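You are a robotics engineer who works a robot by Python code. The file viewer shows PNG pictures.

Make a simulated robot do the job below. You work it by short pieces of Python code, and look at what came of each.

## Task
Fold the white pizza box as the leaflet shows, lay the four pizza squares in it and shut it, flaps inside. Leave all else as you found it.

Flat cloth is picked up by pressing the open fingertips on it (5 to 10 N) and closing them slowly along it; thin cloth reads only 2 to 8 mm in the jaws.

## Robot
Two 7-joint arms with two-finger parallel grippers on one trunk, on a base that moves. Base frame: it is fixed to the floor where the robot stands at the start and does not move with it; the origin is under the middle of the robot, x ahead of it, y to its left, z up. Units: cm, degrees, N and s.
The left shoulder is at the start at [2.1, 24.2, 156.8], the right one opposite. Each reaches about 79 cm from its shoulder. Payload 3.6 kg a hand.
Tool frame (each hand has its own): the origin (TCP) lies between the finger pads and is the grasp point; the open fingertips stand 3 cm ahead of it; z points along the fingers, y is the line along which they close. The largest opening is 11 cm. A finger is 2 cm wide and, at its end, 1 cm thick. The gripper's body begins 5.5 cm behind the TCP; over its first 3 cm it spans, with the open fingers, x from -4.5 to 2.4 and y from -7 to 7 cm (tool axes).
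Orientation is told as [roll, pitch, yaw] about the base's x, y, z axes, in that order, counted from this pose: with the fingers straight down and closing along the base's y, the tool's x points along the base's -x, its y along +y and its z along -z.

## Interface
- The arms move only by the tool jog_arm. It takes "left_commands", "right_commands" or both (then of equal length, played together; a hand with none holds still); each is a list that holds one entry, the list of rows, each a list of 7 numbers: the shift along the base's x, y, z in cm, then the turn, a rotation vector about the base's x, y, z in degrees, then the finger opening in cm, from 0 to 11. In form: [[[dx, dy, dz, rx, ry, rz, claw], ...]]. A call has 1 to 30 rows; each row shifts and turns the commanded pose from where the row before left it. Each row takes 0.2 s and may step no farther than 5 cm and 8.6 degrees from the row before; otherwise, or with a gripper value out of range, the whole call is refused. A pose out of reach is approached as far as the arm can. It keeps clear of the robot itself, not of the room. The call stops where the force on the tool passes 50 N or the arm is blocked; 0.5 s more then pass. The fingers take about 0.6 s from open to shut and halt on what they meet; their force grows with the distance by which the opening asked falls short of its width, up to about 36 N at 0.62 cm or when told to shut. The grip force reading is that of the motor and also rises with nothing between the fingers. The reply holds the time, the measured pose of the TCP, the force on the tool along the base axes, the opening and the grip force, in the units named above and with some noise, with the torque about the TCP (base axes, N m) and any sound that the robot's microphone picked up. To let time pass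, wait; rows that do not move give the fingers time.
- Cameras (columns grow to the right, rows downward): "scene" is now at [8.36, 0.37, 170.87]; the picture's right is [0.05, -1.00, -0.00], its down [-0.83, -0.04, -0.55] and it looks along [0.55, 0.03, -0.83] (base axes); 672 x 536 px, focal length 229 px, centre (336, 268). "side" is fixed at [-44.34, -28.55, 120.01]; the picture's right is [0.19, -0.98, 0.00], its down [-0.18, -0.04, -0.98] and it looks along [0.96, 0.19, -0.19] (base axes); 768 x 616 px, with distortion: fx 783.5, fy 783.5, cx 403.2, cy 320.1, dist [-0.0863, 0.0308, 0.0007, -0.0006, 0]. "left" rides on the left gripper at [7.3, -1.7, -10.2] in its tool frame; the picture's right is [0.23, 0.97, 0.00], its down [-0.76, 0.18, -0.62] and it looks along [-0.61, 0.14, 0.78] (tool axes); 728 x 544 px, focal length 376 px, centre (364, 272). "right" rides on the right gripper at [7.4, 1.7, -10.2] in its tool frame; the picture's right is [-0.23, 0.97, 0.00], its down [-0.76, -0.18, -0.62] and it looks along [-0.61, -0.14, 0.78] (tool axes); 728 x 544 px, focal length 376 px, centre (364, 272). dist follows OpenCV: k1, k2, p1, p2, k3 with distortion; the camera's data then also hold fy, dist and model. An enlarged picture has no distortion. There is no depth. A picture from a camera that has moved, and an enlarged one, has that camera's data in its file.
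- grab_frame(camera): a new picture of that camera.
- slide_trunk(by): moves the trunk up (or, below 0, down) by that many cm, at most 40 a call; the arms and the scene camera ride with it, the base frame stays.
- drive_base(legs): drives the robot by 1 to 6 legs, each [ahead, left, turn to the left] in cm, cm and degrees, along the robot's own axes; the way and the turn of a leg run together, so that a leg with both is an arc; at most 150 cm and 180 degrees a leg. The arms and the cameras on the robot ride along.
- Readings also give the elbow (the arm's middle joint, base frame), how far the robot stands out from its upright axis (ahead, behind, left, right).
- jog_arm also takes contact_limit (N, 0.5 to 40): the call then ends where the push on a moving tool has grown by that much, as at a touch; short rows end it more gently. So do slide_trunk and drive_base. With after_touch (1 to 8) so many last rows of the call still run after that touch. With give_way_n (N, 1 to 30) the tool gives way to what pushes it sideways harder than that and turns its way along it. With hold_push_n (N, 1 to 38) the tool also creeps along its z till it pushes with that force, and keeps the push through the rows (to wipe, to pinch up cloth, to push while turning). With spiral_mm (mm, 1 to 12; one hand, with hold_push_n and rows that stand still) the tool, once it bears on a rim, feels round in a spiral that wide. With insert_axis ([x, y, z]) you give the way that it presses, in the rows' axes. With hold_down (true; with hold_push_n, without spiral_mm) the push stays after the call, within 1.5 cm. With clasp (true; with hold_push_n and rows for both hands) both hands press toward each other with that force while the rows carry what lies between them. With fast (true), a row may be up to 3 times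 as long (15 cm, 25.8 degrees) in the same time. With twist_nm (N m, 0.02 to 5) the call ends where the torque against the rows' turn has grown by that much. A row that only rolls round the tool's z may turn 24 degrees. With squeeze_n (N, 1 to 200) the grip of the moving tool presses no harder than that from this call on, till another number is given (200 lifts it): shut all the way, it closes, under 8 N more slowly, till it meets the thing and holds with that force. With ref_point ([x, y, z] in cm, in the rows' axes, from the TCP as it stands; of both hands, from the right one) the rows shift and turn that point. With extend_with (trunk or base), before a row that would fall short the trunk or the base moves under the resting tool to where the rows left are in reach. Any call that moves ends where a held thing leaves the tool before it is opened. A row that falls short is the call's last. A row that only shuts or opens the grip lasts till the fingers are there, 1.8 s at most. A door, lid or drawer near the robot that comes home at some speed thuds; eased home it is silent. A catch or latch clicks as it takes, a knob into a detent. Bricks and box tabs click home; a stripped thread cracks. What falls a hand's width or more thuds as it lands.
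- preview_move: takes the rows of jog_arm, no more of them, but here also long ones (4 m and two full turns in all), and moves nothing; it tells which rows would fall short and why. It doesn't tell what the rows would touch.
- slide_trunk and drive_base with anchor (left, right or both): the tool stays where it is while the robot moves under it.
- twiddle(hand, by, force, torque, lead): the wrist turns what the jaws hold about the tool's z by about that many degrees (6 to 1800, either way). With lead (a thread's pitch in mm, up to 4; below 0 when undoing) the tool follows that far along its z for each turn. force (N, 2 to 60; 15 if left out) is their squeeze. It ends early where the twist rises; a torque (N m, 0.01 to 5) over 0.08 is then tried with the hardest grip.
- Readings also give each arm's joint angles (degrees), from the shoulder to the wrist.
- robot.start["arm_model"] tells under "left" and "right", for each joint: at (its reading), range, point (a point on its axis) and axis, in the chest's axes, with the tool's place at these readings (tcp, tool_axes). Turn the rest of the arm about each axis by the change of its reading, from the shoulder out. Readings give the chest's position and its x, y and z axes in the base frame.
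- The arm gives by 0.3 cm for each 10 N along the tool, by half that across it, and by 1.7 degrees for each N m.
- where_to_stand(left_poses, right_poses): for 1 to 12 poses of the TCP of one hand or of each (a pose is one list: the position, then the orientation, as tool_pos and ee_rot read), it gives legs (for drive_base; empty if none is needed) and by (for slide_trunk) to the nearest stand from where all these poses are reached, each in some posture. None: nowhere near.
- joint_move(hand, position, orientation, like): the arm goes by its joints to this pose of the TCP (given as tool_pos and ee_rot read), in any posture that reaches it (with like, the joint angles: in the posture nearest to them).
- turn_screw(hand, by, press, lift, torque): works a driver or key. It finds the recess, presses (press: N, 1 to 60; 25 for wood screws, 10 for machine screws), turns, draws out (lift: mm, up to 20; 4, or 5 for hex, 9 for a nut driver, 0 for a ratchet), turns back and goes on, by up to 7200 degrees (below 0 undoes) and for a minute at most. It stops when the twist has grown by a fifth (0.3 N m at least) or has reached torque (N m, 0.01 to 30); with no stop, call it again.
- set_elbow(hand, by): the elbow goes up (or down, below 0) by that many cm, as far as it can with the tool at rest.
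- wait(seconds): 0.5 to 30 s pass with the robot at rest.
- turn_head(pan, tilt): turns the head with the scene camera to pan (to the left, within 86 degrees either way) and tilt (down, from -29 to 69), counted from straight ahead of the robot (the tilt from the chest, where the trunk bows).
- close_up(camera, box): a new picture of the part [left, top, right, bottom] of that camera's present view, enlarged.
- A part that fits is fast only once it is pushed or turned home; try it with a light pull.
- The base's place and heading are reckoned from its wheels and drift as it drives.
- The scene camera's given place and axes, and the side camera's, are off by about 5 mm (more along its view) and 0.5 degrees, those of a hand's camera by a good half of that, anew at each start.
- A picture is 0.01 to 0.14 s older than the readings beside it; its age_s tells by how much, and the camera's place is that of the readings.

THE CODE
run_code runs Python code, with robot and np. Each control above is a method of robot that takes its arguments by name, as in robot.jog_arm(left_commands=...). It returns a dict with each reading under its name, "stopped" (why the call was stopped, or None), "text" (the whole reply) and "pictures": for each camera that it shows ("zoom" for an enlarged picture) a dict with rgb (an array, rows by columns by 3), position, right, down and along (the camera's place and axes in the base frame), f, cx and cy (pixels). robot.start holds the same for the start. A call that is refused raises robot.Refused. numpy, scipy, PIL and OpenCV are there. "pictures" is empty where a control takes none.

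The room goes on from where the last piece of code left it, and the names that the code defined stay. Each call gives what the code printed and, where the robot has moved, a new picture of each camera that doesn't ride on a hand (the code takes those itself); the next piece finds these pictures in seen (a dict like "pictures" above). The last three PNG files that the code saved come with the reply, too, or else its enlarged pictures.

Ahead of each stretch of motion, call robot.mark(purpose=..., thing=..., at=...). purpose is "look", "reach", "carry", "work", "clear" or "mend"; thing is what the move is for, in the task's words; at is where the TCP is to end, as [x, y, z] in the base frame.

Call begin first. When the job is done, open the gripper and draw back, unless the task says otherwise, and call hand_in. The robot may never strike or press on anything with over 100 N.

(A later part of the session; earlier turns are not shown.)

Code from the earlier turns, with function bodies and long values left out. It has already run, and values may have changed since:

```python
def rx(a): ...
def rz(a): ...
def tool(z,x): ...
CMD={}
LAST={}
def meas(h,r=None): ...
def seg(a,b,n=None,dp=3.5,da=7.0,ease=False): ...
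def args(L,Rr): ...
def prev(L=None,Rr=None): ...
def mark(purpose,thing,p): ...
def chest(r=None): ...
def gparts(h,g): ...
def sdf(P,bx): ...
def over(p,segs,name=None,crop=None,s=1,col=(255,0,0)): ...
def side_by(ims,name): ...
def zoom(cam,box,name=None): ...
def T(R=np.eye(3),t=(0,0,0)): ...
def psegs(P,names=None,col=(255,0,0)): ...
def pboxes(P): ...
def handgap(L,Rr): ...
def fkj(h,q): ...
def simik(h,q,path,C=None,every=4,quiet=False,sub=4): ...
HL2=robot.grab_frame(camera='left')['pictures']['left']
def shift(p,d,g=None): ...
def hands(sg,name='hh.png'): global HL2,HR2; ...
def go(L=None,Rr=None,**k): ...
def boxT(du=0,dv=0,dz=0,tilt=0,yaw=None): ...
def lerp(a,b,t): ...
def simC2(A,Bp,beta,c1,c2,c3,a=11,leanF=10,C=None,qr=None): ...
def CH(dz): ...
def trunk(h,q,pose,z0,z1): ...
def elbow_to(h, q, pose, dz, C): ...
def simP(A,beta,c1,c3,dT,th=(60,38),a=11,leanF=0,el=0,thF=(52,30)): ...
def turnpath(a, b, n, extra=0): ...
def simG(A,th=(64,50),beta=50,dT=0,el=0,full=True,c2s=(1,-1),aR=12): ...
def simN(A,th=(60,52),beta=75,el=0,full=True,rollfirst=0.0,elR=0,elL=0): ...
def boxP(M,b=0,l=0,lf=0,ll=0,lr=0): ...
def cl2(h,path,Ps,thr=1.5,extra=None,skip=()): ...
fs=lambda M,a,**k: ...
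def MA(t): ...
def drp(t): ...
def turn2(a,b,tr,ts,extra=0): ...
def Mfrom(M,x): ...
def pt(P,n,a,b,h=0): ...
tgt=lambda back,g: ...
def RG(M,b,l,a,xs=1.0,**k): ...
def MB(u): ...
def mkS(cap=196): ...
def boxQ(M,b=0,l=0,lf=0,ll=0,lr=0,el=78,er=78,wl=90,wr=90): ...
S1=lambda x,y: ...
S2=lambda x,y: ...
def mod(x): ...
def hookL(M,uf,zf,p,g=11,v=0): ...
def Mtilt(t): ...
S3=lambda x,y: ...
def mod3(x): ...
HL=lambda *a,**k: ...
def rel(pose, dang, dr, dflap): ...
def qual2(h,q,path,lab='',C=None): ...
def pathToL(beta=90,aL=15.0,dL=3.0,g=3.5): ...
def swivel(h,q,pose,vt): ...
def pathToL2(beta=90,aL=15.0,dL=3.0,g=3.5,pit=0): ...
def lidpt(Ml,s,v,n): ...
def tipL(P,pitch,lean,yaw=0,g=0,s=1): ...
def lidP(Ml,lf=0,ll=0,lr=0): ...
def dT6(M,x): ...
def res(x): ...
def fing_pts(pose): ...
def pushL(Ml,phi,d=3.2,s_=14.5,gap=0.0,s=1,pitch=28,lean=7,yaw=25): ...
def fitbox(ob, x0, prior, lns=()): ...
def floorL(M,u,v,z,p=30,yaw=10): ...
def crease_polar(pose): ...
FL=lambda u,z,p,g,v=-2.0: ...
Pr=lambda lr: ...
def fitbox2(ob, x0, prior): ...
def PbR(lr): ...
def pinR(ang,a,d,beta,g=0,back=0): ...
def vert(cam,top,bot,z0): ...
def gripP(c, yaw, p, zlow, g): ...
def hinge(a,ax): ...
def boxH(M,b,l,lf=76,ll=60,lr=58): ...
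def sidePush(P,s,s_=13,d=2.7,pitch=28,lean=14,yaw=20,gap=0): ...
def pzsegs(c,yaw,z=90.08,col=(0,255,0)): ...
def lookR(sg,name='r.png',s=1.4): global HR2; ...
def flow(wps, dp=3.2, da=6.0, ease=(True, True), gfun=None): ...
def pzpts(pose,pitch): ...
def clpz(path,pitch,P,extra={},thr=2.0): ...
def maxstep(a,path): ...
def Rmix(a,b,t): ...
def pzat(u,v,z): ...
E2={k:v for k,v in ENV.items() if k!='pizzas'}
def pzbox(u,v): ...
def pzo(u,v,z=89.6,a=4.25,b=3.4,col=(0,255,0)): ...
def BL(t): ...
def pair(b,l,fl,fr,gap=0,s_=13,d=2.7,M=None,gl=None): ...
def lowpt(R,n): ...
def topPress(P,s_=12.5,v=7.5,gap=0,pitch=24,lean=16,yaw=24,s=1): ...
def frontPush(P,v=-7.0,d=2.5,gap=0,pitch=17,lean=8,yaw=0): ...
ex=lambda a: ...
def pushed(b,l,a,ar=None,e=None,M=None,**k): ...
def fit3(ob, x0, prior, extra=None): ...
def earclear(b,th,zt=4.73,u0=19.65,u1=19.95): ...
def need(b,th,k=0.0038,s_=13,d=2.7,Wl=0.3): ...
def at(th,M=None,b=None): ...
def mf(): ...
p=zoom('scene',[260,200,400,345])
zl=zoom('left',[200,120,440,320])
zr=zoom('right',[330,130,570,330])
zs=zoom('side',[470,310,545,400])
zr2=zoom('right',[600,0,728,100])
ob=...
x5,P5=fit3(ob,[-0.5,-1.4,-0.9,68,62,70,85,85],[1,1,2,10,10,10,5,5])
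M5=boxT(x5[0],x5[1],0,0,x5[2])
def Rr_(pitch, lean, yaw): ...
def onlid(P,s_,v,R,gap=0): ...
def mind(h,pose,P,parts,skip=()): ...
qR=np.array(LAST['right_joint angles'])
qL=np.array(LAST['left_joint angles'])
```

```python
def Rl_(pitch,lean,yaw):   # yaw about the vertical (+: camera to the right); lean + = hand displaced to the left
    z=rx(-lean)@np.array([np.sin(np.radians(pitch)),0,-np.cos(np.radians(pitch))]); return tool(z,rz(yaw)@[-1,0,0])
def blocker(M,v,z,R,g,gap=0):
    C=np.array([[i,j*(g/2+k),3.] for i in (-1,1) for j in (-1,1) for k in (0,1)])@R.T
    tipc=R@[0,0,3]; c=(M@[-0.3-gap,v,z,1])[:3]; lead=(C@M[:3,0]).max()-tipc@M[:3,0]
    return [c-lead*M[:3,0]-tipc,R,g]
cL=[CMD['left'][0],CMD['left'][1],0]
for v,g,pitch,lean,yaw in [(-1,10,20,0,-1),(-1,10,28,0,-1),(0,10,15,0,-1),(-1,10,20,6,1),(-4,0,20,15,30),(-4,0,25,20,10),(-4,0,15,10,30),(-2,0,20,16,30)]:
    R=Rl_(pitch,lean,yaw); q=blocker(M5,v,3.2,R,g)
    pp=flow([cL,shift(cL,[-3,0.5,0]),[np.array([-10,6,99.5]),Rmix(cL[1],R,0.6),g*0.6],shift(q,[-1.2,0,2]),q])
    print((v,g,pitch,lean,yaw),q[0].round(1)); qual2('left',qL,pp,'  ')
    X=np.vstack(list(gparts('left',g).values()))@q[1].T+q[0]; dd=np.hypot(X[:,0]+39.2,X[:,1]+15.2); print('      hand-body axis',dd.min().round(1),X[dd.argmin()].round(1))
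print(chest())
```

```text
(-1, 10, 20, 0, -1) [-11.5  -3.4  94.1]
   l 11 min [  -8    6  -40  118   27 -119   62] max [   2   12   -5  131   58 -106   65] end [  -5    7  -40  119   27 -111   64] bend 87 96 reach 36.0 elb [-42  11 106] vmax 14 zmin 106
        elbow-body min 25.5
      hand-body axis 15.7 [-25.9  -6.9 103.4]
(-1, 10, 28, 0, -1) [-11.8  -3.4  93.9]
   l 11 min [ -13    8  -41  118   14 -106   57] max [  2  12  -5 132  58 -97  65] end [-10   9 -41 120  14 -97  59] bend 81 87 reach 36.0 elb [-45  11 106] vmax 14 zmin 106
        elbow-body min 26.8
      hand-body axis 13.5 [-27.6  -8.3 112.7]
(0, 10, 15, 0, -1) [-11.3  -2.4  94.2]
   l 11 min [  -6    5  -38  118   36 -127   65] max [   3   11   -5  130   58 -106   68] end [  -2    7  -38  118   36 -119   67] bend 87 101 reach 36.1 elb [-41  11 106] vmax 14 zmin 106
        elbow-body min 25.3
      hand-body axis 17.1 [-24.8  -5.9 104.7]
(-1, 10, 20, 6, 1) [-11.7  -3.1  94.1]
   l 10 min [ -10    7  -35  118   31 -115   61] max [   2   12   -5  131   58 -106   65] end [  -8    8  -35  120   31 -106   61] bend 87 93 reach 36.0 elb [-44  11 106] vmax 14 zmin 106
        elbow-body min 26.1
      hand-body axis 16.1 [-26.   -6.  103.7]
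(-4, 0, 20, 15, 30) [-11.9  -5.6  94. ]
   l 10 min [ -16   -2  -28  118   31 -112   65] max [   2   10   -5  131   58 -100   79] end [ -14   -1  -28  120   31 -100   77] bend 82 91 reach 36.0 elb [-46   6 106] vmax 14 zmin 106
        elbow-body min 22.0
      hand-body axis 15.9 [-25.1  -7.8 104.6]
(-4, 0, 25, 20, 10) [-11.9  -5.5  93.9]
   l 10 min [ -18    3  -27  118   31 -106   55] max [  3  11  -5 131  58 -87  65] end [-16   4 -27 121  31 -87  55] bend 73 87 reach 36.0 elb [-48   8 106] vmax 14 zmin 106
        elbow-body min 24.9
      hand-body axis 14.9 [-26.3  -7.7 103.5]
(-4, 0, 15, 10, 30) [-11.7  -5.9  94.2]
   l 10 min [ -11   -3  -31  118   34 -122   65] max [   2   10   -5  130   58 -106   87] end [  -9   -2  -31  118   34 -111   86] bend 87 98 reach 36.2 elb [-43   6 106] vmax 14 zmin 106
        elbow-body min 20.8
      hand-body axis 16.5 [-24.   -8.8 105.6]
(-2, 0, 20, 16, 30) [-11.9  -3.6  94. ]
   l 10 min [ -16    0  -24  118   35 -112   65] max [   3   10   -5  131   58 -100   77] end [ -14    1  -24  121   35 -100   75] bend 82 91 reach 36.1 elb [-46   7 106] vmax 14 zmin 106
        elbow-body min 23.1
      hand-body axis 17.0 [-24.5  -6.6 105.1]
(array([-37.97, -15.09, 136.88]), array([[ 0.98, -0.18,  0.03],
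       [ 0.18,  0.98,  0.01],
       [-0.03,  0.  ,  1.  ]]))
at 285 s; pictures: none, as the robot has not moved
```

```python
RL=Rl_(15,0,-1); RR=Rr_(0,18,55)
bq=blocker(M5,-0.7,3.2,RL,10,gap=0.5); pq=onlid(P5,3.0,-5.3,RR,gap=0.7)
cR=[CMD['right'][0],CMD['right'][1],0]
pL=flow([cL,shift(cL,[-2.5,1.0,0]),[np.array([-9.0,6.5,99.8]),Rmix(cL[1],RL,0.5),4.0],[np.array([-12.0,0.0,97.2]),Rmix(cL[1],RL,0.92),9.5],bq],dp=2.6,da=5)
pR=flow([cR,shift(cR,[-1.0,-3.5,0.3]),[np.array([2.0,-21.5,101.3]),Rmix(cR[1],RR,0.35),0],[np.array([8.5,-19.5,100.5]),Rmix(cR[1],RR,0.8),0],[pq[0]+[1.2,-4,1.2],RR,0],pq],dp=3.0,da=6)
print(len(pL),len(pR),bq[0],pq[0]); n=max(len(pL),len(pR)); pL+= [pL[-1]]*(n-len(pL)); pR+=[pR[-1]]*(n-len(pR))
def dense(a,path,k=3):
    out=[]
    for b in path: out+=seg(a,b,n=k); a=b
    return out
cl2('left',dense(cL,pL),[P5]*(3*n),2.0,E2); cl2('right',dense(cR,pR),[P5]*(3*n),2.0,E2); handgap(pL,pR)
qL1=qual2('left',qL,pL,'L'); qR1=qual2('right',qR,pR,'R'); maxstep(cL,pL); maxstep(cR,pR)
prev(pL,pR)
```

```text
12 18 [-11.78  -3.08  94.2 ] [12.59 -8.79 98.74]
left near {('f+', 'flapL'): (1.49, 0), ('f-', 'flapL'): (0.36, 0), ('f-', 'flapF'): (1.66, 0), ('body', 'lid'): (0.89, 0), ('body', 'flapL'): (1.56, 0), ('body', 'flapF'): (0.23, 0), ('f+', 'front'): (0.65, 53), ('f+', 'spine'): (1.03, 31), ('f+', 'earFL'): (0.65, 35), ('f-', 'front'): (0.65, 35), ('f-', 'spine'): (0.91, 30), ('f-', 'inner'): (1.25, 35), ('f+', 'inner'): (1.25, 53), ('f-', 'earFR'): (0.65, 35)}
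right near {('f+', 'flapR'): (0.53, 0), ('f-', 'flapR'): (1.51, 0), ('body', 'lid'): (0.68, 0), ('body', 'flapR'): (1.35, 0), ('body', 'flapF'): (0.34, 0), ('f+', 'lid'): (0.7, 53), ('f-', 'lid'): (1.19, 53)}
hand gap (15.41, 0, 'cam', 'cam')
L l 18 min [  -6    6  -39  117   35 -125   65] max [   3   11   -5  129   58 -106   67] end [  -3    6  -39  118   35 -119   67] bend 87 100 reach 36.2 elb [-41  11 106] vmax 14 zmin 106
        elbow-body min 25.9
R r 18 min [  15    7  -53   63   46 -107   24] max [ 51  36 -44 125  86 -94 117] end [ 51   7 -53  63  81 -94  25] bend 78 88 reach 54.2 elb [ -7 -36 118] vmax -36 zmin 109
        elbow-body min 36.2
rows 18 max step 2.51 6.17
rows 18 max step 3.24 7.38
preview: 18 every row is in reach
at 285 s; pictures: scene, side
```

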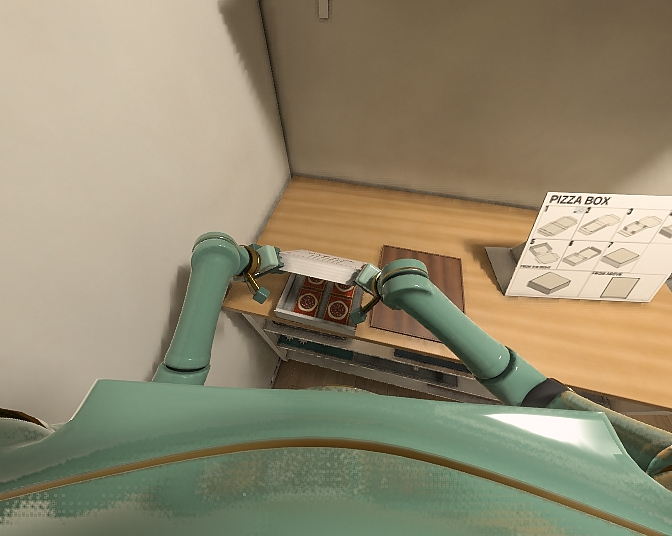

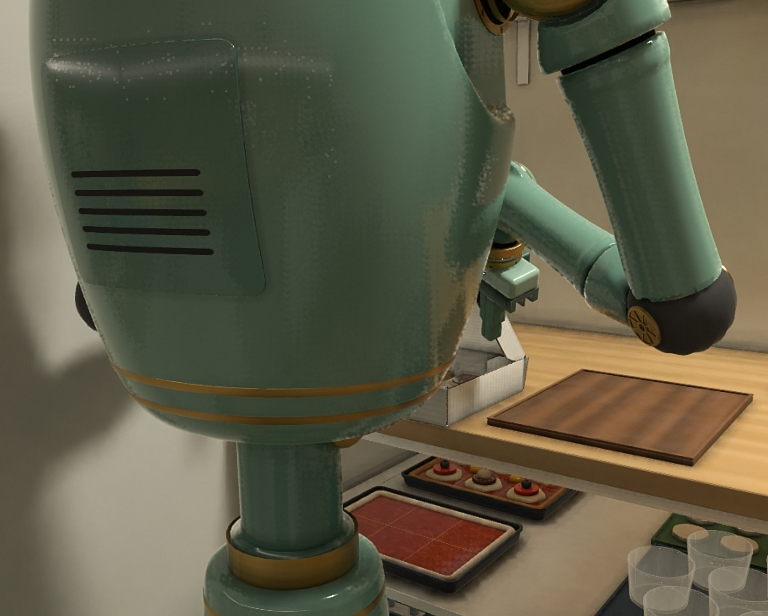

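```python
for d in (1,2,3,4,6):
    q=shift(bq,[-d*0.87,-d*0.5,0]); t=robot.preview_move(**args(pL[:12]+seg(bq,q,n=2),None))['text']; print(d,t[:400])
```

```text
1 every row is in reach
2 every row is in reach
3 every row is in reach
4 every row is in reach
6 every row is in reach
at 285 s; pictures: scene, side
```

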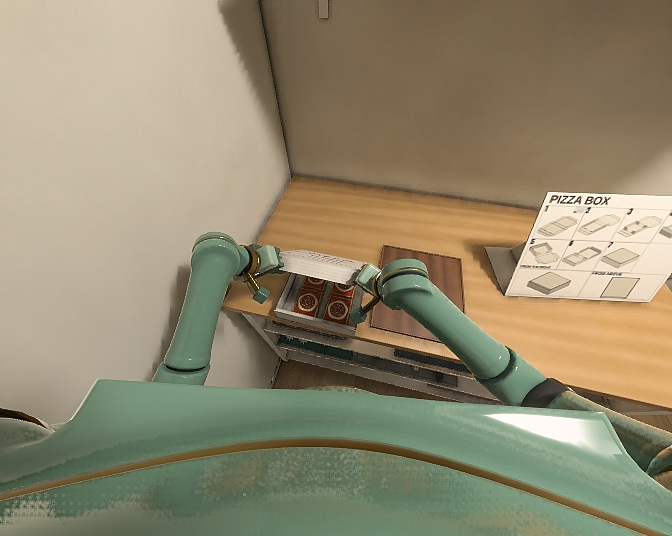

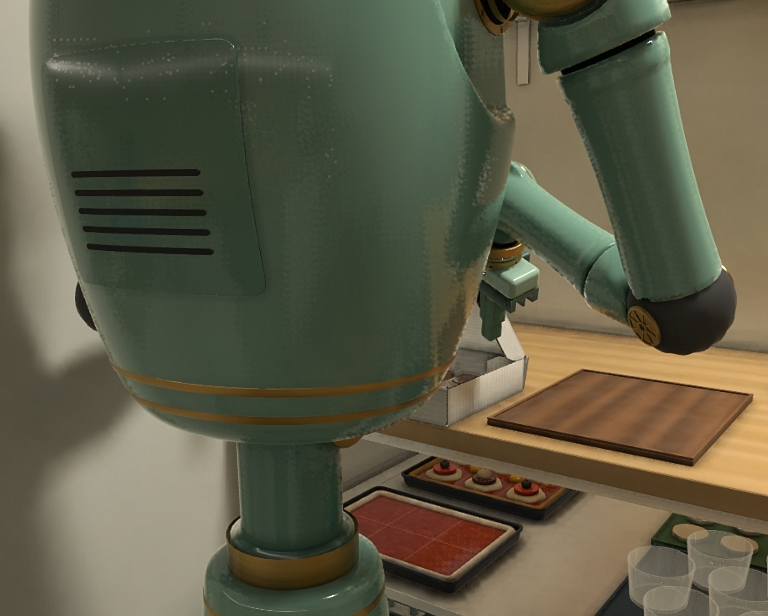

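```python
for d in (8,10,12,15):
    q=shift(bq,[-d*0.87,-d*0.5,0]); t=robot.preview_move(**args(pL[:12]+seg(bq,q,n=5),None))['text']; print(d,t[:500])
sp=robot.grab_frame(camera='side')['pictures']['side']
sg=[]
for z,rad in ((98,13),(104,15),(110,15),(120,18)):
    a=np.radians(np.arange(0,361,15)); Q=np.c_[-39.2+rad*np.cos(a),-15.2+rad*np.sin(a),z+0*a]; sg+=[(Q[i],Q[i+1],(255,0,0)) for i in range(len(Q)-1)]
sg+=[((-39.2,-15.2,80),(-39.2,-15.2,140),(0,255,255))]
over(sp,sg,'zs.png')
X=gparts('left',10)['cam']@bq[1].T+bq[0]; print(X.min(0),X.max(0))
```

```text
8 left hand would fall short: row 16, 17 (row 16: the arm would meet the robot's body; short by 0.7 cm and 0.0 degrees; the last pose is in reach with the trunk moved by 5.0 cm; with extend_with the robot looks for a place from which the rows are in reach)
10 left hand would fall short: row 16, 17 (row 16: the arm would meet the robot's body; short by 2.0 cm and 0.0 degrees; the last pose is in reach with the trunk moved by 10.0 cm; with extend_with the robot looks for a place from which the rows are in reach)
12 left hand would fall short: row 15, 16, 17 (row 15: the arm would meet the robot's body; short by 1.6 cm and 0.0 degrees; the last pose is in reach with the trunk moved by 10.0 cm; with extend_with the robot looks for a place from which the rows are in reach)
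15 left hand would fall short: row 15, 16, 17 (row 15: the arm would meet the robot's body; short by 3.1 cm and 0.0 degrees; no clear posture reaches the last pose from here; it does with the base -10.0 cm ahead and 0.0 to the left; with extend_with the robot looks for a place from which the rows are in reach)
[-25.31  -6.67 100.4 ] [-19.95  -2.59 105.78]
at 285 s; pictures: scene, side, zs.png
```

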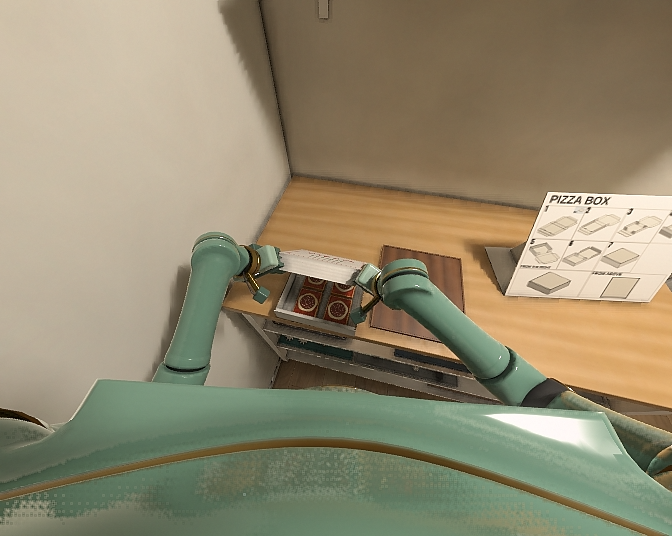

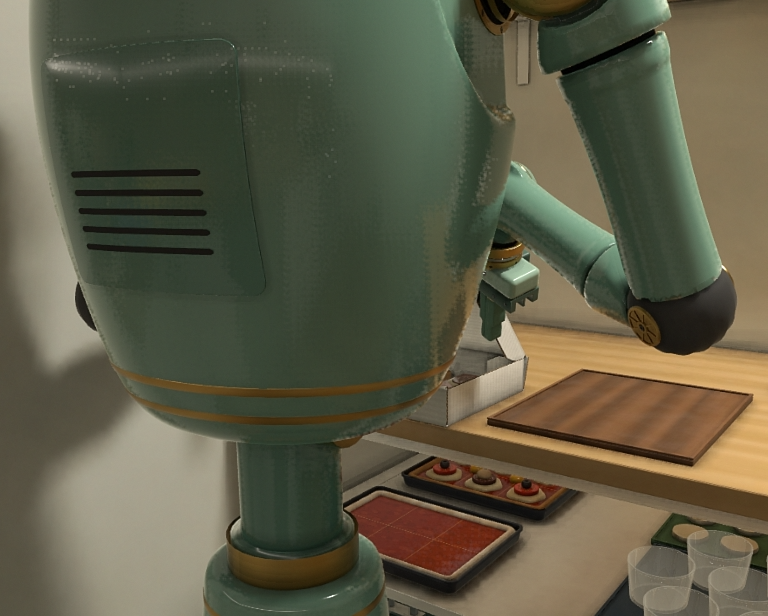

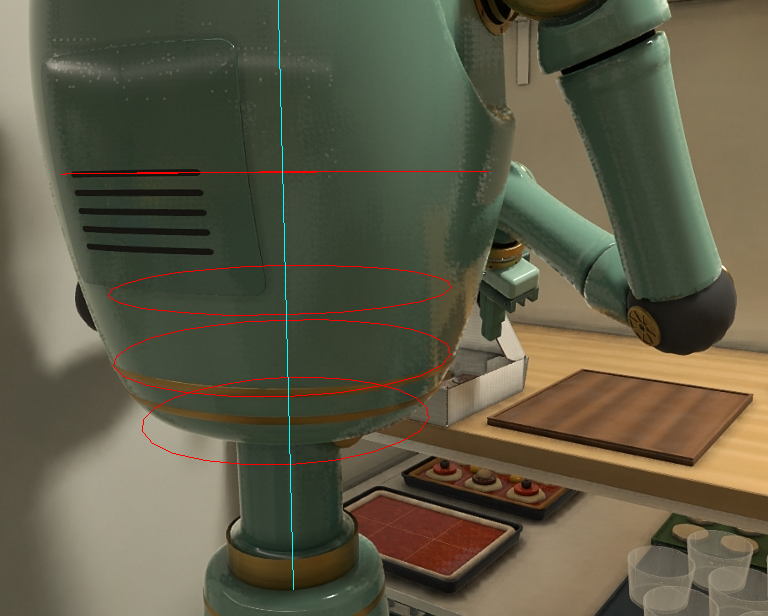

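```python
def forearm(h,q,path,lab=''):
    c,Rc=chest(); o_=simik(h,q,path,quiet=True); best=(99,)
    for k,(qq,el) in enumerate(o_):
        pts=fkj(h,qq)[2]; a=Rc@pts[3]+c; b=Rc@pts[5]+c
        for t in np.linspace(0,1,11):
            x=a+(b-a)*t; d=rz(-10.5)@(x-[-39.2,-15.2,0]); A=np.interp(x[2],[98,104,112,120,127],[13,16.2,18.8,20.8,22]); ang=np.arctan2(d[1],d[0])
            cl=np.hypot(*d[:2])-1/np.hypot(np.cos(ang)/(0.75*A),np.sin(ang)/A)-4.2
            if cl<best[0]: best=(round(cl,1),k,round(t,1))
    print(lab,'forearm-body',best)
forearm('left',qL,pL,'old'); forearm('left',qL,[cL],'now')
RL=Rl_(15,2,-1); RR=Rr_(0,12,72)
bq=blocker(M5,2.9,3.2,RL,10,gap=0.5); pq=onlid(P5,3.0,-1.8,RR,gap=0.7)
pL=flow([cL,shift(cL,[-2.5,1.0,0]),[np.array([-9.0,7.5,99.8]),Rmix(cL[1],RL,0.5),4.0],[np.array([-12.0,2.5,97.2]),Rmix(cL[1],RL,0.92),9.5],bq],dp=1.9,da=4)
pR=flow([cR,shift(cR,[-1.0,-3.5,0.3]),[np.array([2.0,-21.5,101.3]),Rmix(cR[1],RR,0.3),0],[np.array([9.0,-19.5,100.7]),Rmix(cR[1],RR,0.7),0],[pq[0]+[1.4,-5,1.2],Rmix(cR[1],RR,0.97),0],pq],dp=3.0,da=6)
print(len(pL),len(pR),bq[0],pq[0]); n=max(len(pL),len(pR)); nL=len(pL); pL+= [pL[-1]]*(n-len(pL)); pR+=[pR[-1]]*(n-len(pR))
cl2('left',dense(cL,pL),[P5]*(3*n),2.0,E2); cl2('right',dense(cR,pR),[P5]*(3*n),2.5,E2); handgap(pL,pR)
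cl2('right',dense(cR,pR)[12:],[P5]*(3*n),2.5,E2)
qL1=qual2('left',qL,pL,'L'); forearm('left',qL,pL,'new'); qR1=qual2('right',qR,pR,'R'); forearm('right',qR,pR); maxstep(cL,pL); maxstep(cR,pR)
M6=M5@T(np.eye(3),(2.5,0,0)); P6=boxH(M6,87,57,69,88,88); e6=onlid(P6,3.0,-1.8,RR); print(e6[0]); qual2('right',qR1,seg(pq,e6),'R push'); cl2('left',[blocker(M6,2.9,3.2,RL,10)],[P6],2.5); handgap([blocker(M6,2.9,3.2,RL,10)],[e6])
```

```text
old forearm-body (np.float64(1.6), 17, np.float64(0.4))
now forearm-body (np.float64(8.4), 0, np.float64(0.0))
14 20 [-11.71   0.62  94.2 ] [12.51 -4.57 98.89]
left near {('f+', 'flapL'): (1.42, 0), ('f-', 'flapL'): (0.3, 0), ('f-', 'flapF'): (1.62, 0), ('body', 'lid'): (0.83, 0), ('body', 'flapL'): (1.52, 0), ('body', 'flapF'): (0.15, 0), ('f+', 'front'): (0.65, 59), ('f+', 'spine'): (1.08, 36), ('f+', 'wallL'): (1.68, 34), ('f+', 'earFL'): (0.65, 59), ('f-', 'spine'): (0.94, 37), ('f+', 'inner'): (1.25, 59), ('f-', 'front'): (0.65, 41), ('f-', 'inner'): (1.25, 41)}
right near {('f+', 'flapR'): (0.54, 0), ('f-', 'flapR'): (1.52, 0), ('body', 'lid'): (0.69, 0), ('body', 'flapR'): (1.35, 0), ('body', 'flapF'): (0.35, 0), ('f+', 'lid'): (0.7, 59), ('f-', 'lid'): (1.37, 59)}
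hand gap (15.34, 0, 'cam', 'cam')
right near {('f+', 'lid'): (0.7, 47), ('f+', 'flapR'): (2.19, 33), ('f-', 'lid'): (1.37, 47), ('body', 'lid'): (2.44, 47)}
L l 20 min [  -6    9  -33  117   40 -123   62] max [   3   12   -5  130   58 -106   65] end [  -5   11  -33  121   40 -116   62] bend 87 99 reach 36.4 elb [-42  13 106] vmax 15 zmin 106
        elbow-body min 28.3
new forearm-body (np.float64(4.0), 11, np.float64(0.4))
R r 20 min [  15   -3  -57   50   46 -107    9] max [ 57  36 -45 125  84 -95 117] end [ 57  -3 -57  50  78 -95   9] bend 79 88 reach 56.9 elb [ -7 -30 120] vmax -30 zmin 109
        elbow-body min 35.8
 forearm-body (np.float64(10.0), 0, np.float64(0.6))
rows 20 max step 1.78 5.02
rows 20 max step 3.18 7.68
[12.32 -4.56 98.37]
R push r 1 min [ 56  -3 -57  50  78 -94   8] max [ 56  -3 -57  50  78 -94   8] end [ 56  -3 -57  50  78 -94   8] bend 78 78 reach 56.9 elb [ -7 -30 120] vmax -30 zmin 120
        elbow-body min 35.7
left near {('f+', 'wallL'): (2.12, 0), ('f+', 'earFL'): (0.15, 0), ('f+', 'front'): (0.15, 0), ('f+', 'spine'): (0.69, 0), ('f+', 'inner'): (0.75, 0), ('f-', 'earFR'): (2.22, 0), ('f-', 'front'): (0.15, 0), ('f-', 'spine'): (0.61, 0), ('f-', 'inner'): (0.75, 0), ('body', 'flapF'): (0.8, 0)}
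hand gap (12.81, 0, 'body', 'body')
at 285 s; pictures: none, as the robot has not moved
```

```python
mark('mend','lid',pq[0])
r=go(pL,pR)
hands(psegs(P5))
p=zoom('scene',[260,200,400,345]); over(p,psegs(P5),'s.png',s=1.4)
zs=zoom('side',[400,240,580,430]); over(zs,psegs(P5),'zs.png')
```

```text
t 289.6 stopped: None
L p [-11.62   0.66  94.26] err [0.1  0.03 0.06] 0.7 z [ 0.25 -0.03 -0.97] x [-0.97  0.02 -0.26] F [ 0.   0.  -0.3] M [ 0.03 -0.01  0.02] g 9.97 0.0
   q [  -5.   10.  -32.  121.   40. -117.   62.] elbow [-42.4  12.7 105.6]
R p [12.39 -4.6  98.95] err [-0.12 -0.03  0.06] 0.3 z [-0.    0.21 -0.98] x [-0.32 -0.93 -0.19] F [-0.06 -0.58 -0.6 ] M [-0.03  0.03  0.01] g 0.0 27.5
   q [ 56.  -2. -57.  50.  79. -96.   9.] elbow [ -6.6 -30.1 120.1]
  | left joints allow a turn about the tool's z of: [310.0, -40.0]
  | right joints allow a turn about the tool's z of: [170.0, -180.0]
  | stops so far: 1
at 290 s; pictures: scene, side, hh.png, s.png, zs.png
```

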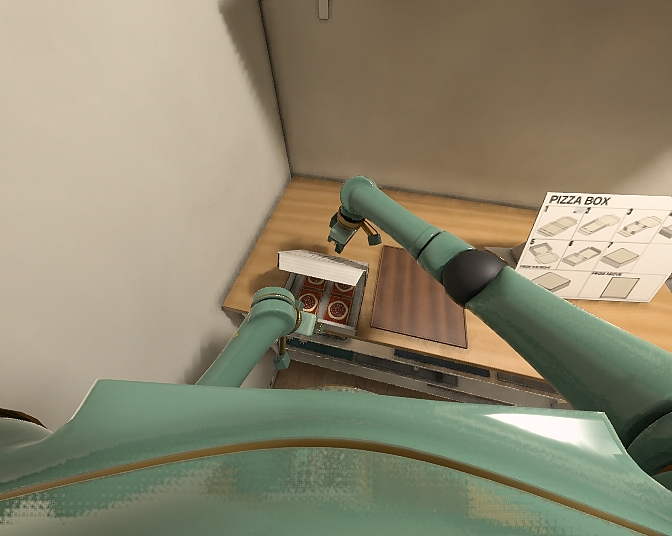

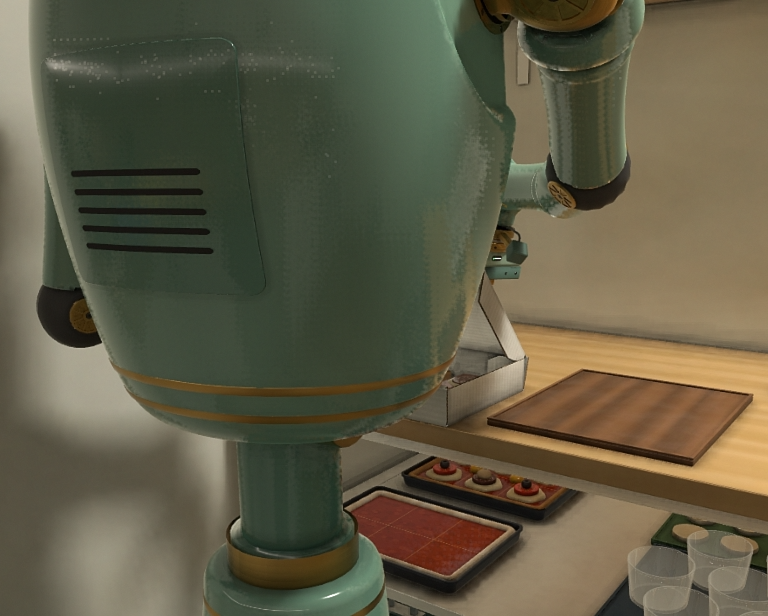

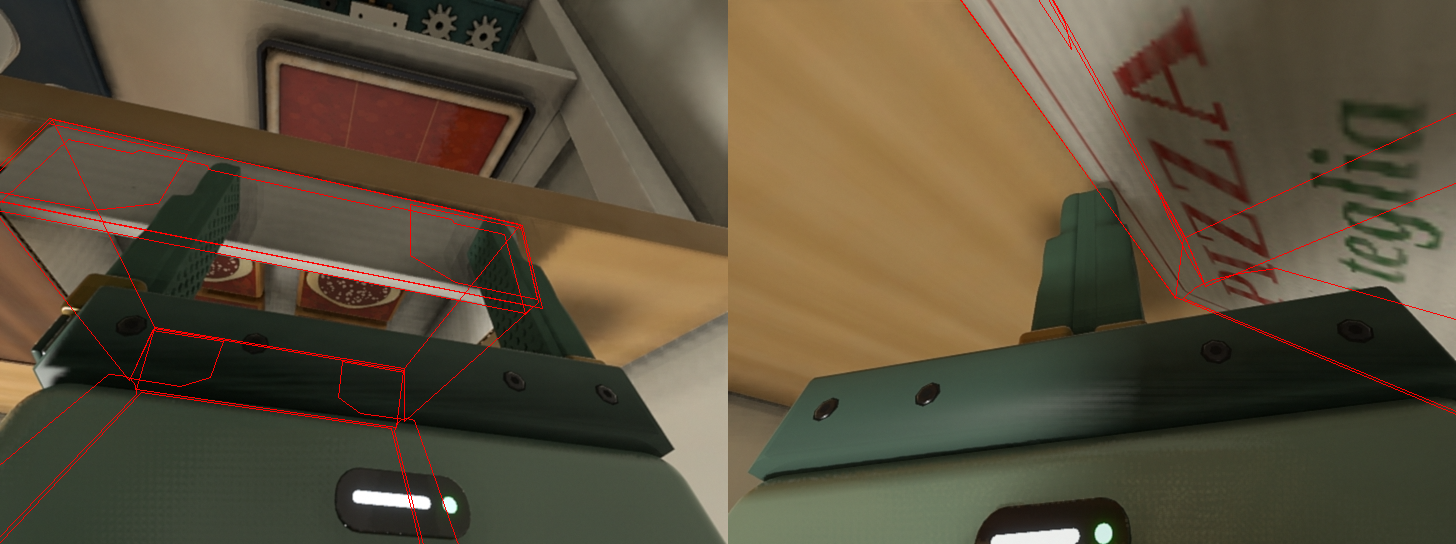

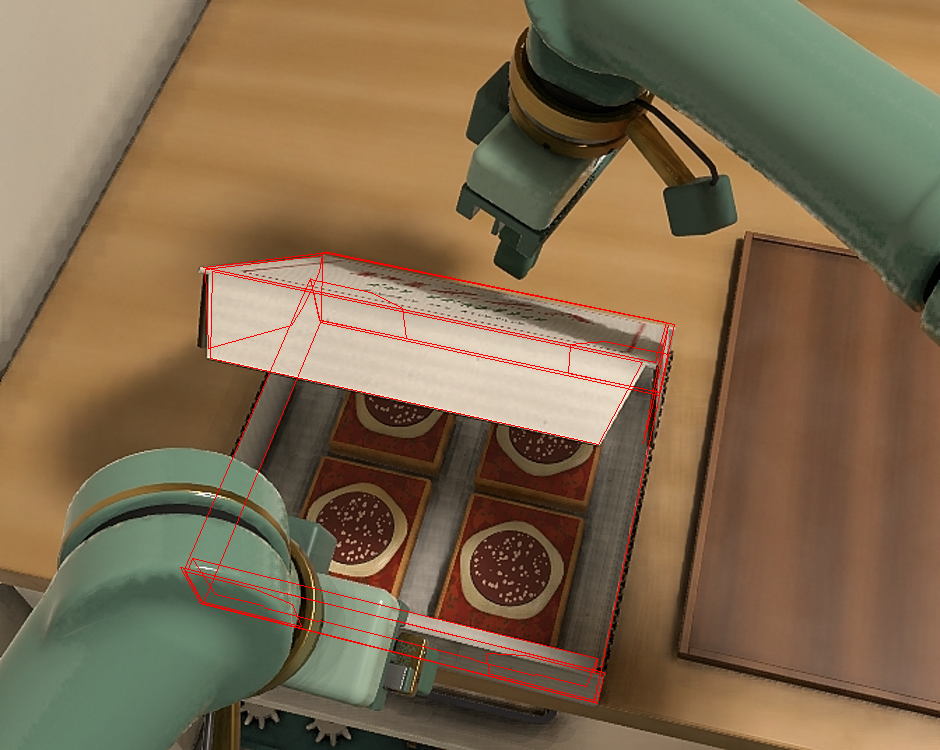

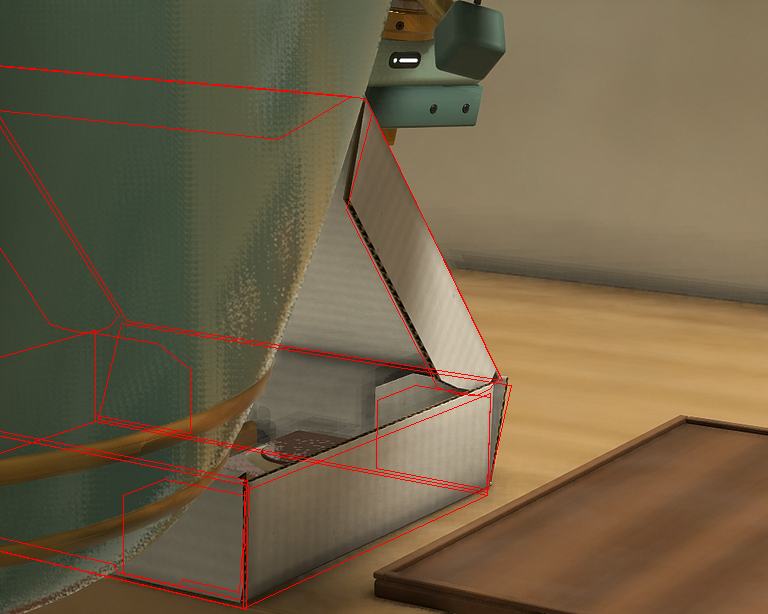

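```python
def st(t,b,th,eL=0,eR=0):
    M=M5@T(np.eye(3),(2.3*t,0,0)); P=boxH(M,b,th+90-b,69,88,88)
    return shift(blocker(M,2.9,3.2,RL,10,gap=-0.1),[eL,0,0]),shift(onlid(P,3.0,-1.8,RR,gap=-0.15),[-eR,0,0]),P
S=[st(0,67.4,41.5,-0.25,-0.45),st(0,67.4,41.5),st(0.0,67.4,41.5,0.3,0.25),st(0.2,71,43,0.4,0.3),st(0.4,74.5,45,0.4,0.3),st(0.6,78,47.5,0.4,0.3),st(0.8,81.5,50,0.4,0.3)]
print(np.round([s[0][0] for s in S],2),np.round([s[1][0] for s in S],2))
mark('mend','lid',S[-1][1][0])
r=go([s[0] for s in S]+[S[-1][0]]*2,[s[1] for s in S]+[S[-1][1]]*2,contact_limit=14); mf()
P7=S[-1][2]
def look3(P):
    global p,zs
    hands(psegs(P)); p=zoom('scene',[260,200,400,345]); over(p,psegs(P),'s.png',s=1.4); zs=zoom('side',[400,240,580,430]); over(zs,psegs(P),'zs.png')
look3(P7)
```

```text
[[-11.36   0.61  94.2 ]
 [-11.11   0.61  94.2 ]
 [-10.81   0.61  94.2 ]
 [-10.25   0.61  94.2 ]
 [ -9.79   0.6   94.2 ]
 [ -9.33   0.59  94.2 ]
 [ -8.88   0.58  94.2 ]] [[12.32 -4.56 98.32]
 [11.87 -4.56 98.32]
 [11.62 -4.56 98.32]
 [11.68 -4.56 98.39]
 [11.76 -4.56 98.41]
 [11.83 -4.56 98.39]
 [11.89 -4.56 98.35]]
t 291.7 stopped: None
L p [-9.05  0.73 94.27] err [-0.18  0.15  0.07] 0.7 z [ 0.25 -0.03 -0.97] x [-0.97  0.02 -0.25] F [-3.88  0.52 -0.4 ] M [ 0.    0.11 -0.17] g 9.97 0.0
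   q [  -1.    8.  -31.  116.   41. -117.   60.] elbow [-39.9  12.2 105.7]
R p [11.94 -4.48 98.27] err [ 0.05  0.09 -0.08] 0.3 z [ 0.    0.21 -0.98] x [-0.32 -0.93 -0.2 ] F [ 2.31 -0.7   0.2 ] M [-0.02 -0.06 -0.02] g 0.0 28.2
   q [ 55.  -2. -58.  52.  78. -95.  10.] elbow [ -6.8 -30.2 119.4]
  | left joints allow a turn about the tool's z of: [310.0, -30.0]
  | right joints allow a turn about the tool's z of: [170.0, -180.0]
  | stops so far: 1
left mean F [-4.   -0.26 -0.17]
right mean F [ 2.71 -0.06  1.11]
at 292 s; pictures: scene, side, hh.png, s.png, zs.png
```

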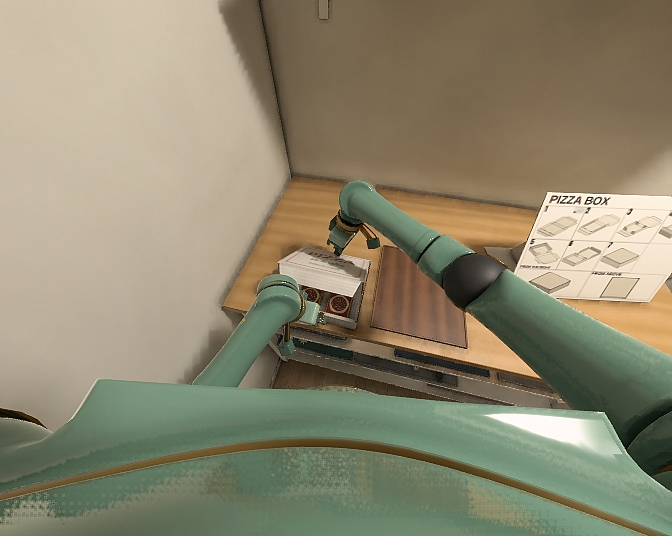

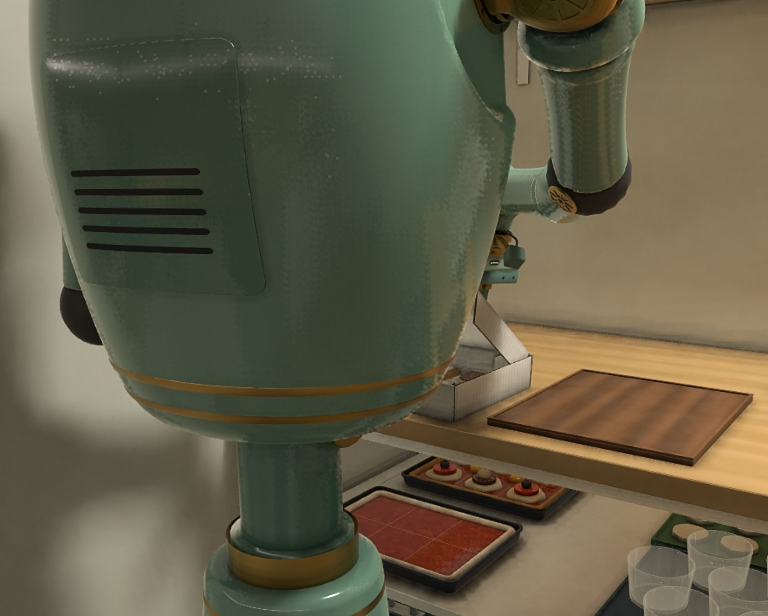

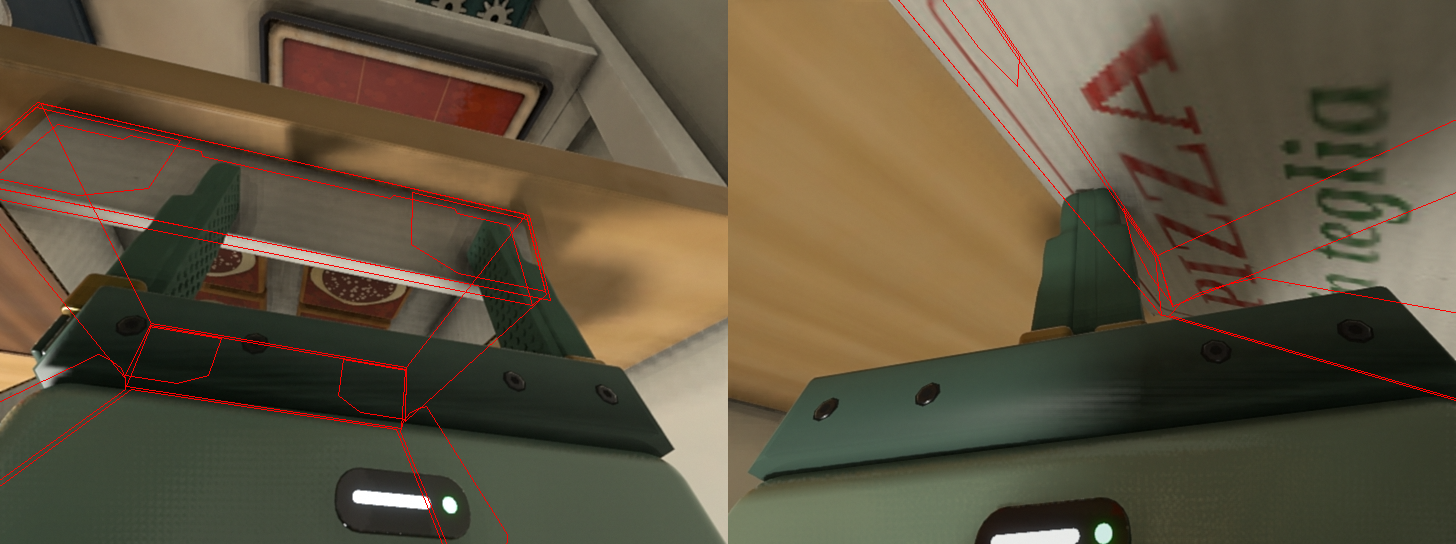

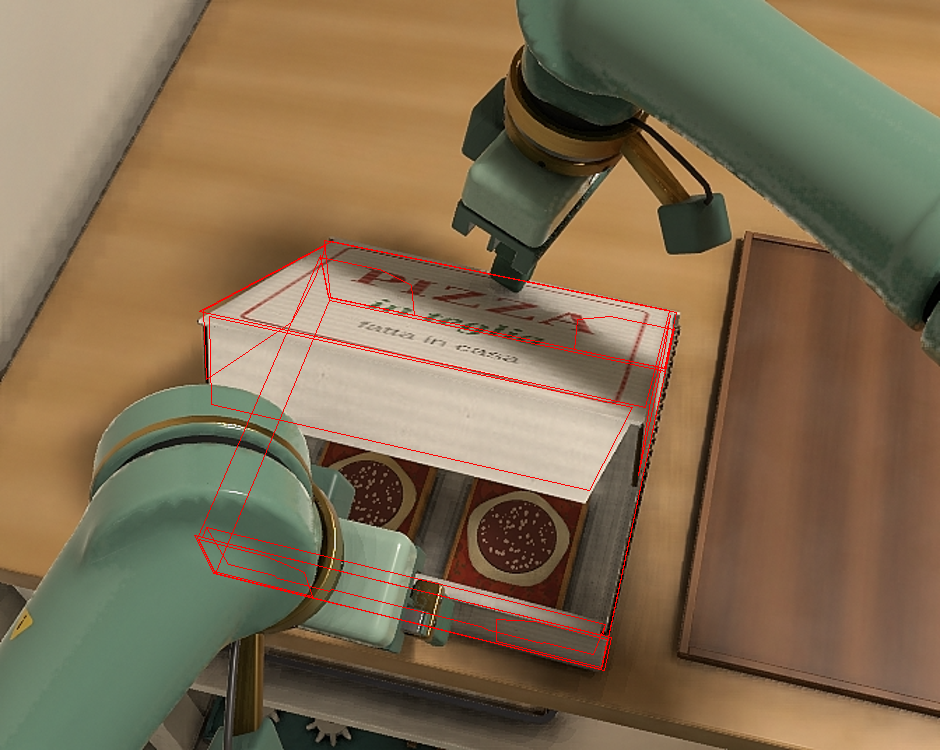

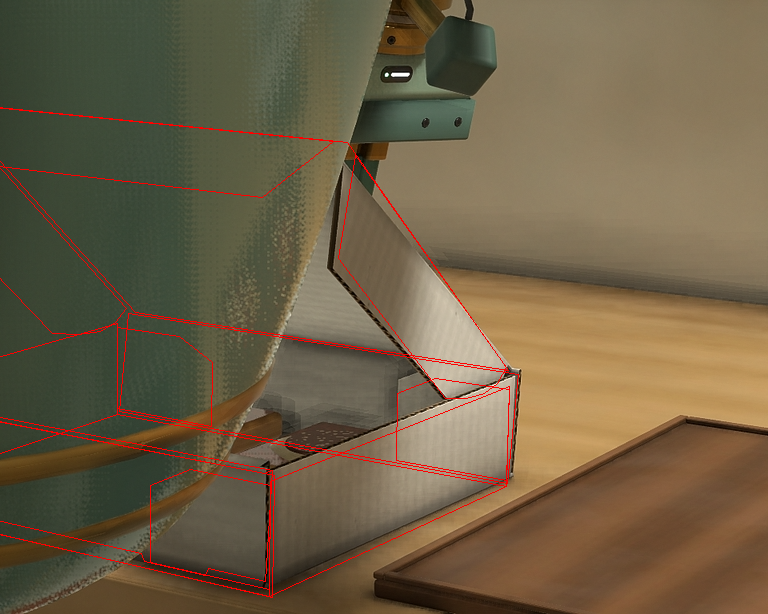

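```python
ob=[(p,1.4,'front',(-5,-11.3),(610,636),2),(p,1.4,'lid',(0,10.65),(328,240),3),(p,1.4,'lid',(19,10.65),(202,320),3),(p,1.4,'lid',(19,-10.65),(642,424),3),(p,1.4,'lid',(0,-10.65),(672,310),3),(p,1.4,'flapF',(4,-9),(587,502),2),(p,1.4,'flapR',(16.8,-4),(635,486),2),
    (HL2,1,'front',(-5,11.3),(541,298),8),(HL2,1,'front',(0,11.3),(524,222),8)]
x7,P7f=fit3(ob,[1.1,-1.45,-1.0,82,60,69,88,88],[0.5,0.5,1.5,5,10,4,5,5])
M7=boxT(x7[0],x7[1],0,0,x7[2])
p_,R_=meas('right'); print('finger on lid',(np.linalg.inv(P7f['lid'][0])@[*(p_+R_@lowpt(R_,P7f['lid'][0][:3,2])),1])[:3].round(2))
p_,R_=meas('left'); print('blocker model',blocker(M7,2.9,3.2,R_,10)[0],p_)
for pit in (15,22,28):
    print(pit,[round(mind('left',blocker(M7,2.9,3.2,Rl_(pit,2,-1),10),{k:v for k,v in boxH(M7,86,th+4,69,88,88).items() if k in('lid','flapF')},['body','f+','f-','wrist']),1) for th in (52,56,60,64,68,72,76)])
over(p,psegs(P7f),'s.png',s=1.4)
```

```text
fit [ 1.08 -1.4  -1.37 82.63 59.36 69.15 88.   88.44]
 res [ 0.3 -0.2  1.3  0.  -0.5  0.5  0.2 -0.8 -0.3  0.1 -0.1  0.4  0.1 -0.2  0.9  0.7  0.4 -0.4 -0.   0.1 -0.2  0.1 -0.1  0.   0.   0.1]
finger on lid [ 3.18 -1.64  0.17]
blocker model [-9.2   0.63 94.2 ] [-9.05  0.73 94.27]
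15 [np.float64(1.4), np.float64(0.5), np.float64(-0.1), np.float64(0.5), np.float64(1.1), np.float64(0.8), np.float64(0.3)]
22 [np.float64(2.6), np.float64(1.5), np.float64(0.8), np.float64(1.4), np.float64(2.0), np.float64(1.3), np.float64(0.6)]
28 [np.float64(3.5), np.float64(2.3), np.float64(1.7), np.float64(2.1), np.float64(2.6), np.float64(1.7), np.float64(0.9)]
at 292 s; pictures: s.png
```

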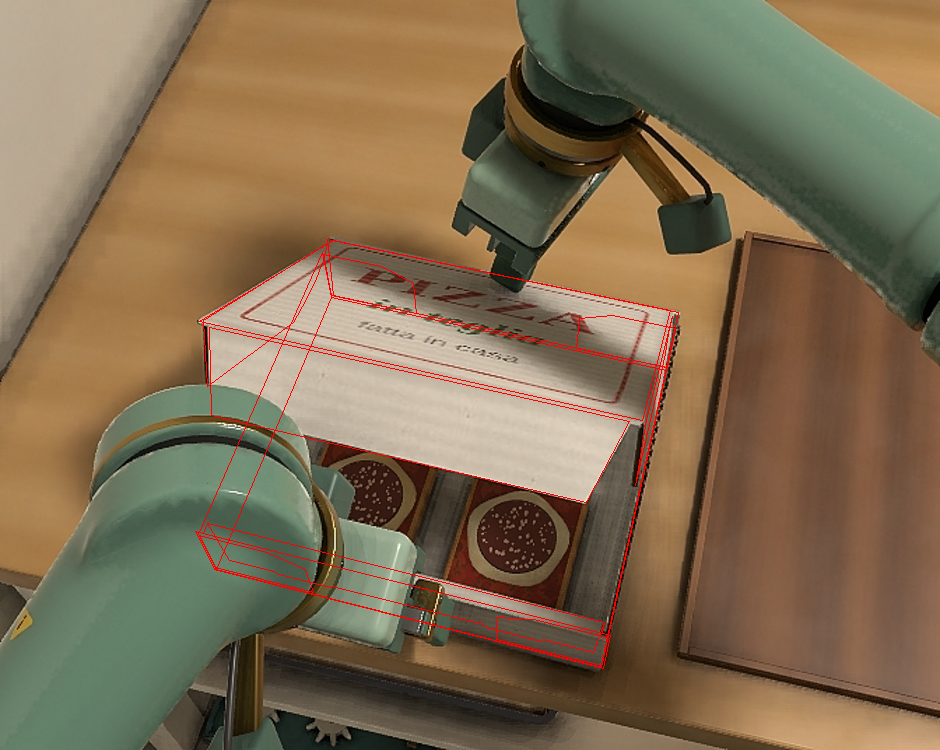

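```python
RL2=Rl_(26,2,-1.3); RR2=Rr_(2,16,55)
cL=CMD['left']; cR=CMD['right']
S=[]
for t,th,b,s_ in [(0.3,53,83.5,3.3),(0.65,54.5,84.5,3.6),(1,56.5,85.5,4.2),(1,59,86,5.1),(1,61.5,86.5,6.2),(1,64,87,7.3),(1,66.5,87,8.4),(1,68.5,87,9.4),(1,70.3,87,10.3),(1,71.5,87,11)]:
    P=boxH(M7,b,th+90-b,69,88,88); u=(th-52)/19.5
    S.append((shift(blocker(M7,2.9,3.3,Rmix(RL,RL2,t),10),[0.32,0,0]),onlid(P,s_,-1.7,Rmix(RR,RR2,u),gap=-0.33+0.13*u),P))
print(np.round([s[0][0] for s in S[:3]],2),cL[0]); print(np.round([s[1][0] for s in S],2),cR[0])
cl2('left',[s[0] for s in S],[s[2] for s in S],2.0,E2); cl2('right',[s[1] for s in S],[s[2] for s in S],2.0,E2); handgap([s[0] for s in S],[s[1] for s in S])
qL=np.array(LAST['left_joint angles']); qR=np.array(LAST['right_joint angles'])
qL1=qual2('left',qL,[s[0] for s in S],'L'); forearm('left',qL,[s[0] for s in S]); qual2('right',qR,[s[1] for s in S],'R')
def flapPush(P,v,d,R,g,gap=0):
    Tf=P['flapF'][0]; C=np.array([[i,0,3.] for i in (-1,1)]); c=C[np.argmax(C@R.T@Tf[:3,2])]
    return [(Tf@[d,v,-0.15-gap,1])[:3]-R@c,R,g]
RL3=Rl_(22,0,-1.3)
for b,th,lf in ((87,71.5,69),(85,77,99),(85,81,97),(86,84,90)):
    P=boxH(M7,b,th+90-b,lf,88,88); a=flapPush(P,2.0,2.4,RL3,10); q=onlid(P,11,-1.7,RR2); print(b,th,lf,a[0].round(2),'flap tip outer',(np.linalg.inv(M7)@[*pt(P,'flapF',4,0,-0.15),1])[:3].round(2)); cl2('left',[a],[P],1.2); handgap([a],[q])
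qual2('left',qL1,seg(S[-1][0],a),'L2'); forearm('left',qL1,seg(S[-1][0],a))
```

```text
[[-9.05  0.63 94.25]
 [-9.2   0.62 94.18]
 [-9.35  0.62 94.09]] [-8.88  0.58 94.2 ]
[[11.73 -4.56 98.3 ]
 [11.36 -4.6  98.42]
 [10.72 -4.64 98.66]
 [ 9.82 -4.7  98.97]
 [ 8.72 -4.75 99.31]
 [ 7.57 -4.81 99.56]
 [ 6.43 -4.86 99.72]
 [ 5.39 -4.9  99.82]
 [ 4.43 -4.93 99.85]
 [ 3.7  -4.95 99.87]] [11.89 -4.56 98.35]
left near {('f+', 'earFL'): (-0.14, 9), ('f+', 'front'): (-0.14, 9), ('f+', 'spine'): (0.47, 0), ('f+', 'inner'): (0.44, 2), ('f-', 'front'): (-0.13, 9), ('f-', 'spine'): (0.32, 0), ('f-', 'inner'): (0.43, 0), ('body', 'flapF'): (1.11, 3), ('f-', 'flapF'): (1.27, 9), ('f+', 'flapF'): (1.42, 9)}
right near {('f+', 'lid'): (-0.15, 0), ('f-', 'back'): (1.98, 0), ('f-', 'lid'): (-0.06, 9)}
hand gap (7.11, 9, 'body', 'body')
L l 10 min [  -4   11  -37  118   28 -111   59] max [ -2  16 -33 120  37 -98  60] end [ -4  16 -37 120  28 -98  59] bend 81 91 reach 36.1 elb [-42  15 106] vmax 15 zmin 106
        elbow-body min 28.4
 forearm-body (np.float64(4.9), 0, np.float64(0.4))
R r 10 min [  45   -2  -59   52   76 -102   11] max [ 55   8 -58  84  78 -95  46] end [  45    8  -59   84   76 -102   46] bend 79 84 reach 56.5 elb [ -9 -36 115] vmax -31 zmin 115
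        elbow-body min 35.8
87 71.5 69 [ -8.93  -0.38 100.07] flap tip outer [-0.73 -0.    8.33]
left near {('f+', 'flapF'): (0.03, 0), ('f-', 'flapF'): (-0.04, 0)}
hand gap (4.67, 0, 'body', 'body')
85 77 99 [-7.96 -0.41 97.59] flap tip outer [1.15 0.   5.49]
left near {('f+', 'flapF'): (0.01, 0), ('f-', 'flapF'): (-0.01, 0)}
hand gap (3.56, 0, 'body', 'body')
85 81 97 [-8.13 -0.4  96.27] flap tip outer [1.03 0.   4.17]
left near {('f+', 'earFL'): (0.68, 0), ('f+', 'front'): (0.31, 0), ('f+', 'spine'): (0.22, 0), ('f+', 'inner'): (0.53, 0), ('f+', 'flapF'): (0.01, 0), ('f-', 'front'): (0.21, 0), ('f-', 'spine'): (0.15, 0), ('f-', 'inner'): (0.44, 0), ('f-', 'flapF'): (-0.01, 0)}
hand gap (1.89, 0, 'body', 'body')
86 84 90 [-8.51 -0.39 95.33] flap tip outer [0.54 0.   3.23]
left near {('f+', 'earFL'): (0.03, 0), ('f+', 'front'): (-0.08, 0), ('f+', 'spine'): (-0.1, 0), ('f+', 'inner'): (-0.05, 0), ('f+', 'flapF'): (0.01, 0), ('f-', 'front'): (-0.12, 0), ('f-', 'spine'): (-0.11, 0), ('f-', 'inner'): (-0.04, 0), ('f-', 'flapF'): (-0.01, 0)}
hand gap (2.2, 0, 'body', 'body')
L2 l 1 min [  -2   10  -35  119   32 -110   60] max [  -2   10  -35  119   32 -110   60] end [  -2   10  -35  119   32 -110   60] bend 90 90 reach 35.7 elb [-41  13 106] vmax 13 zmin 106
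        elbow-body min 27.7
 forearm-body (np.float64(3.9), 0, np.float64(0.4))
at 292 s; pictures: none, as the robot has not moved
```

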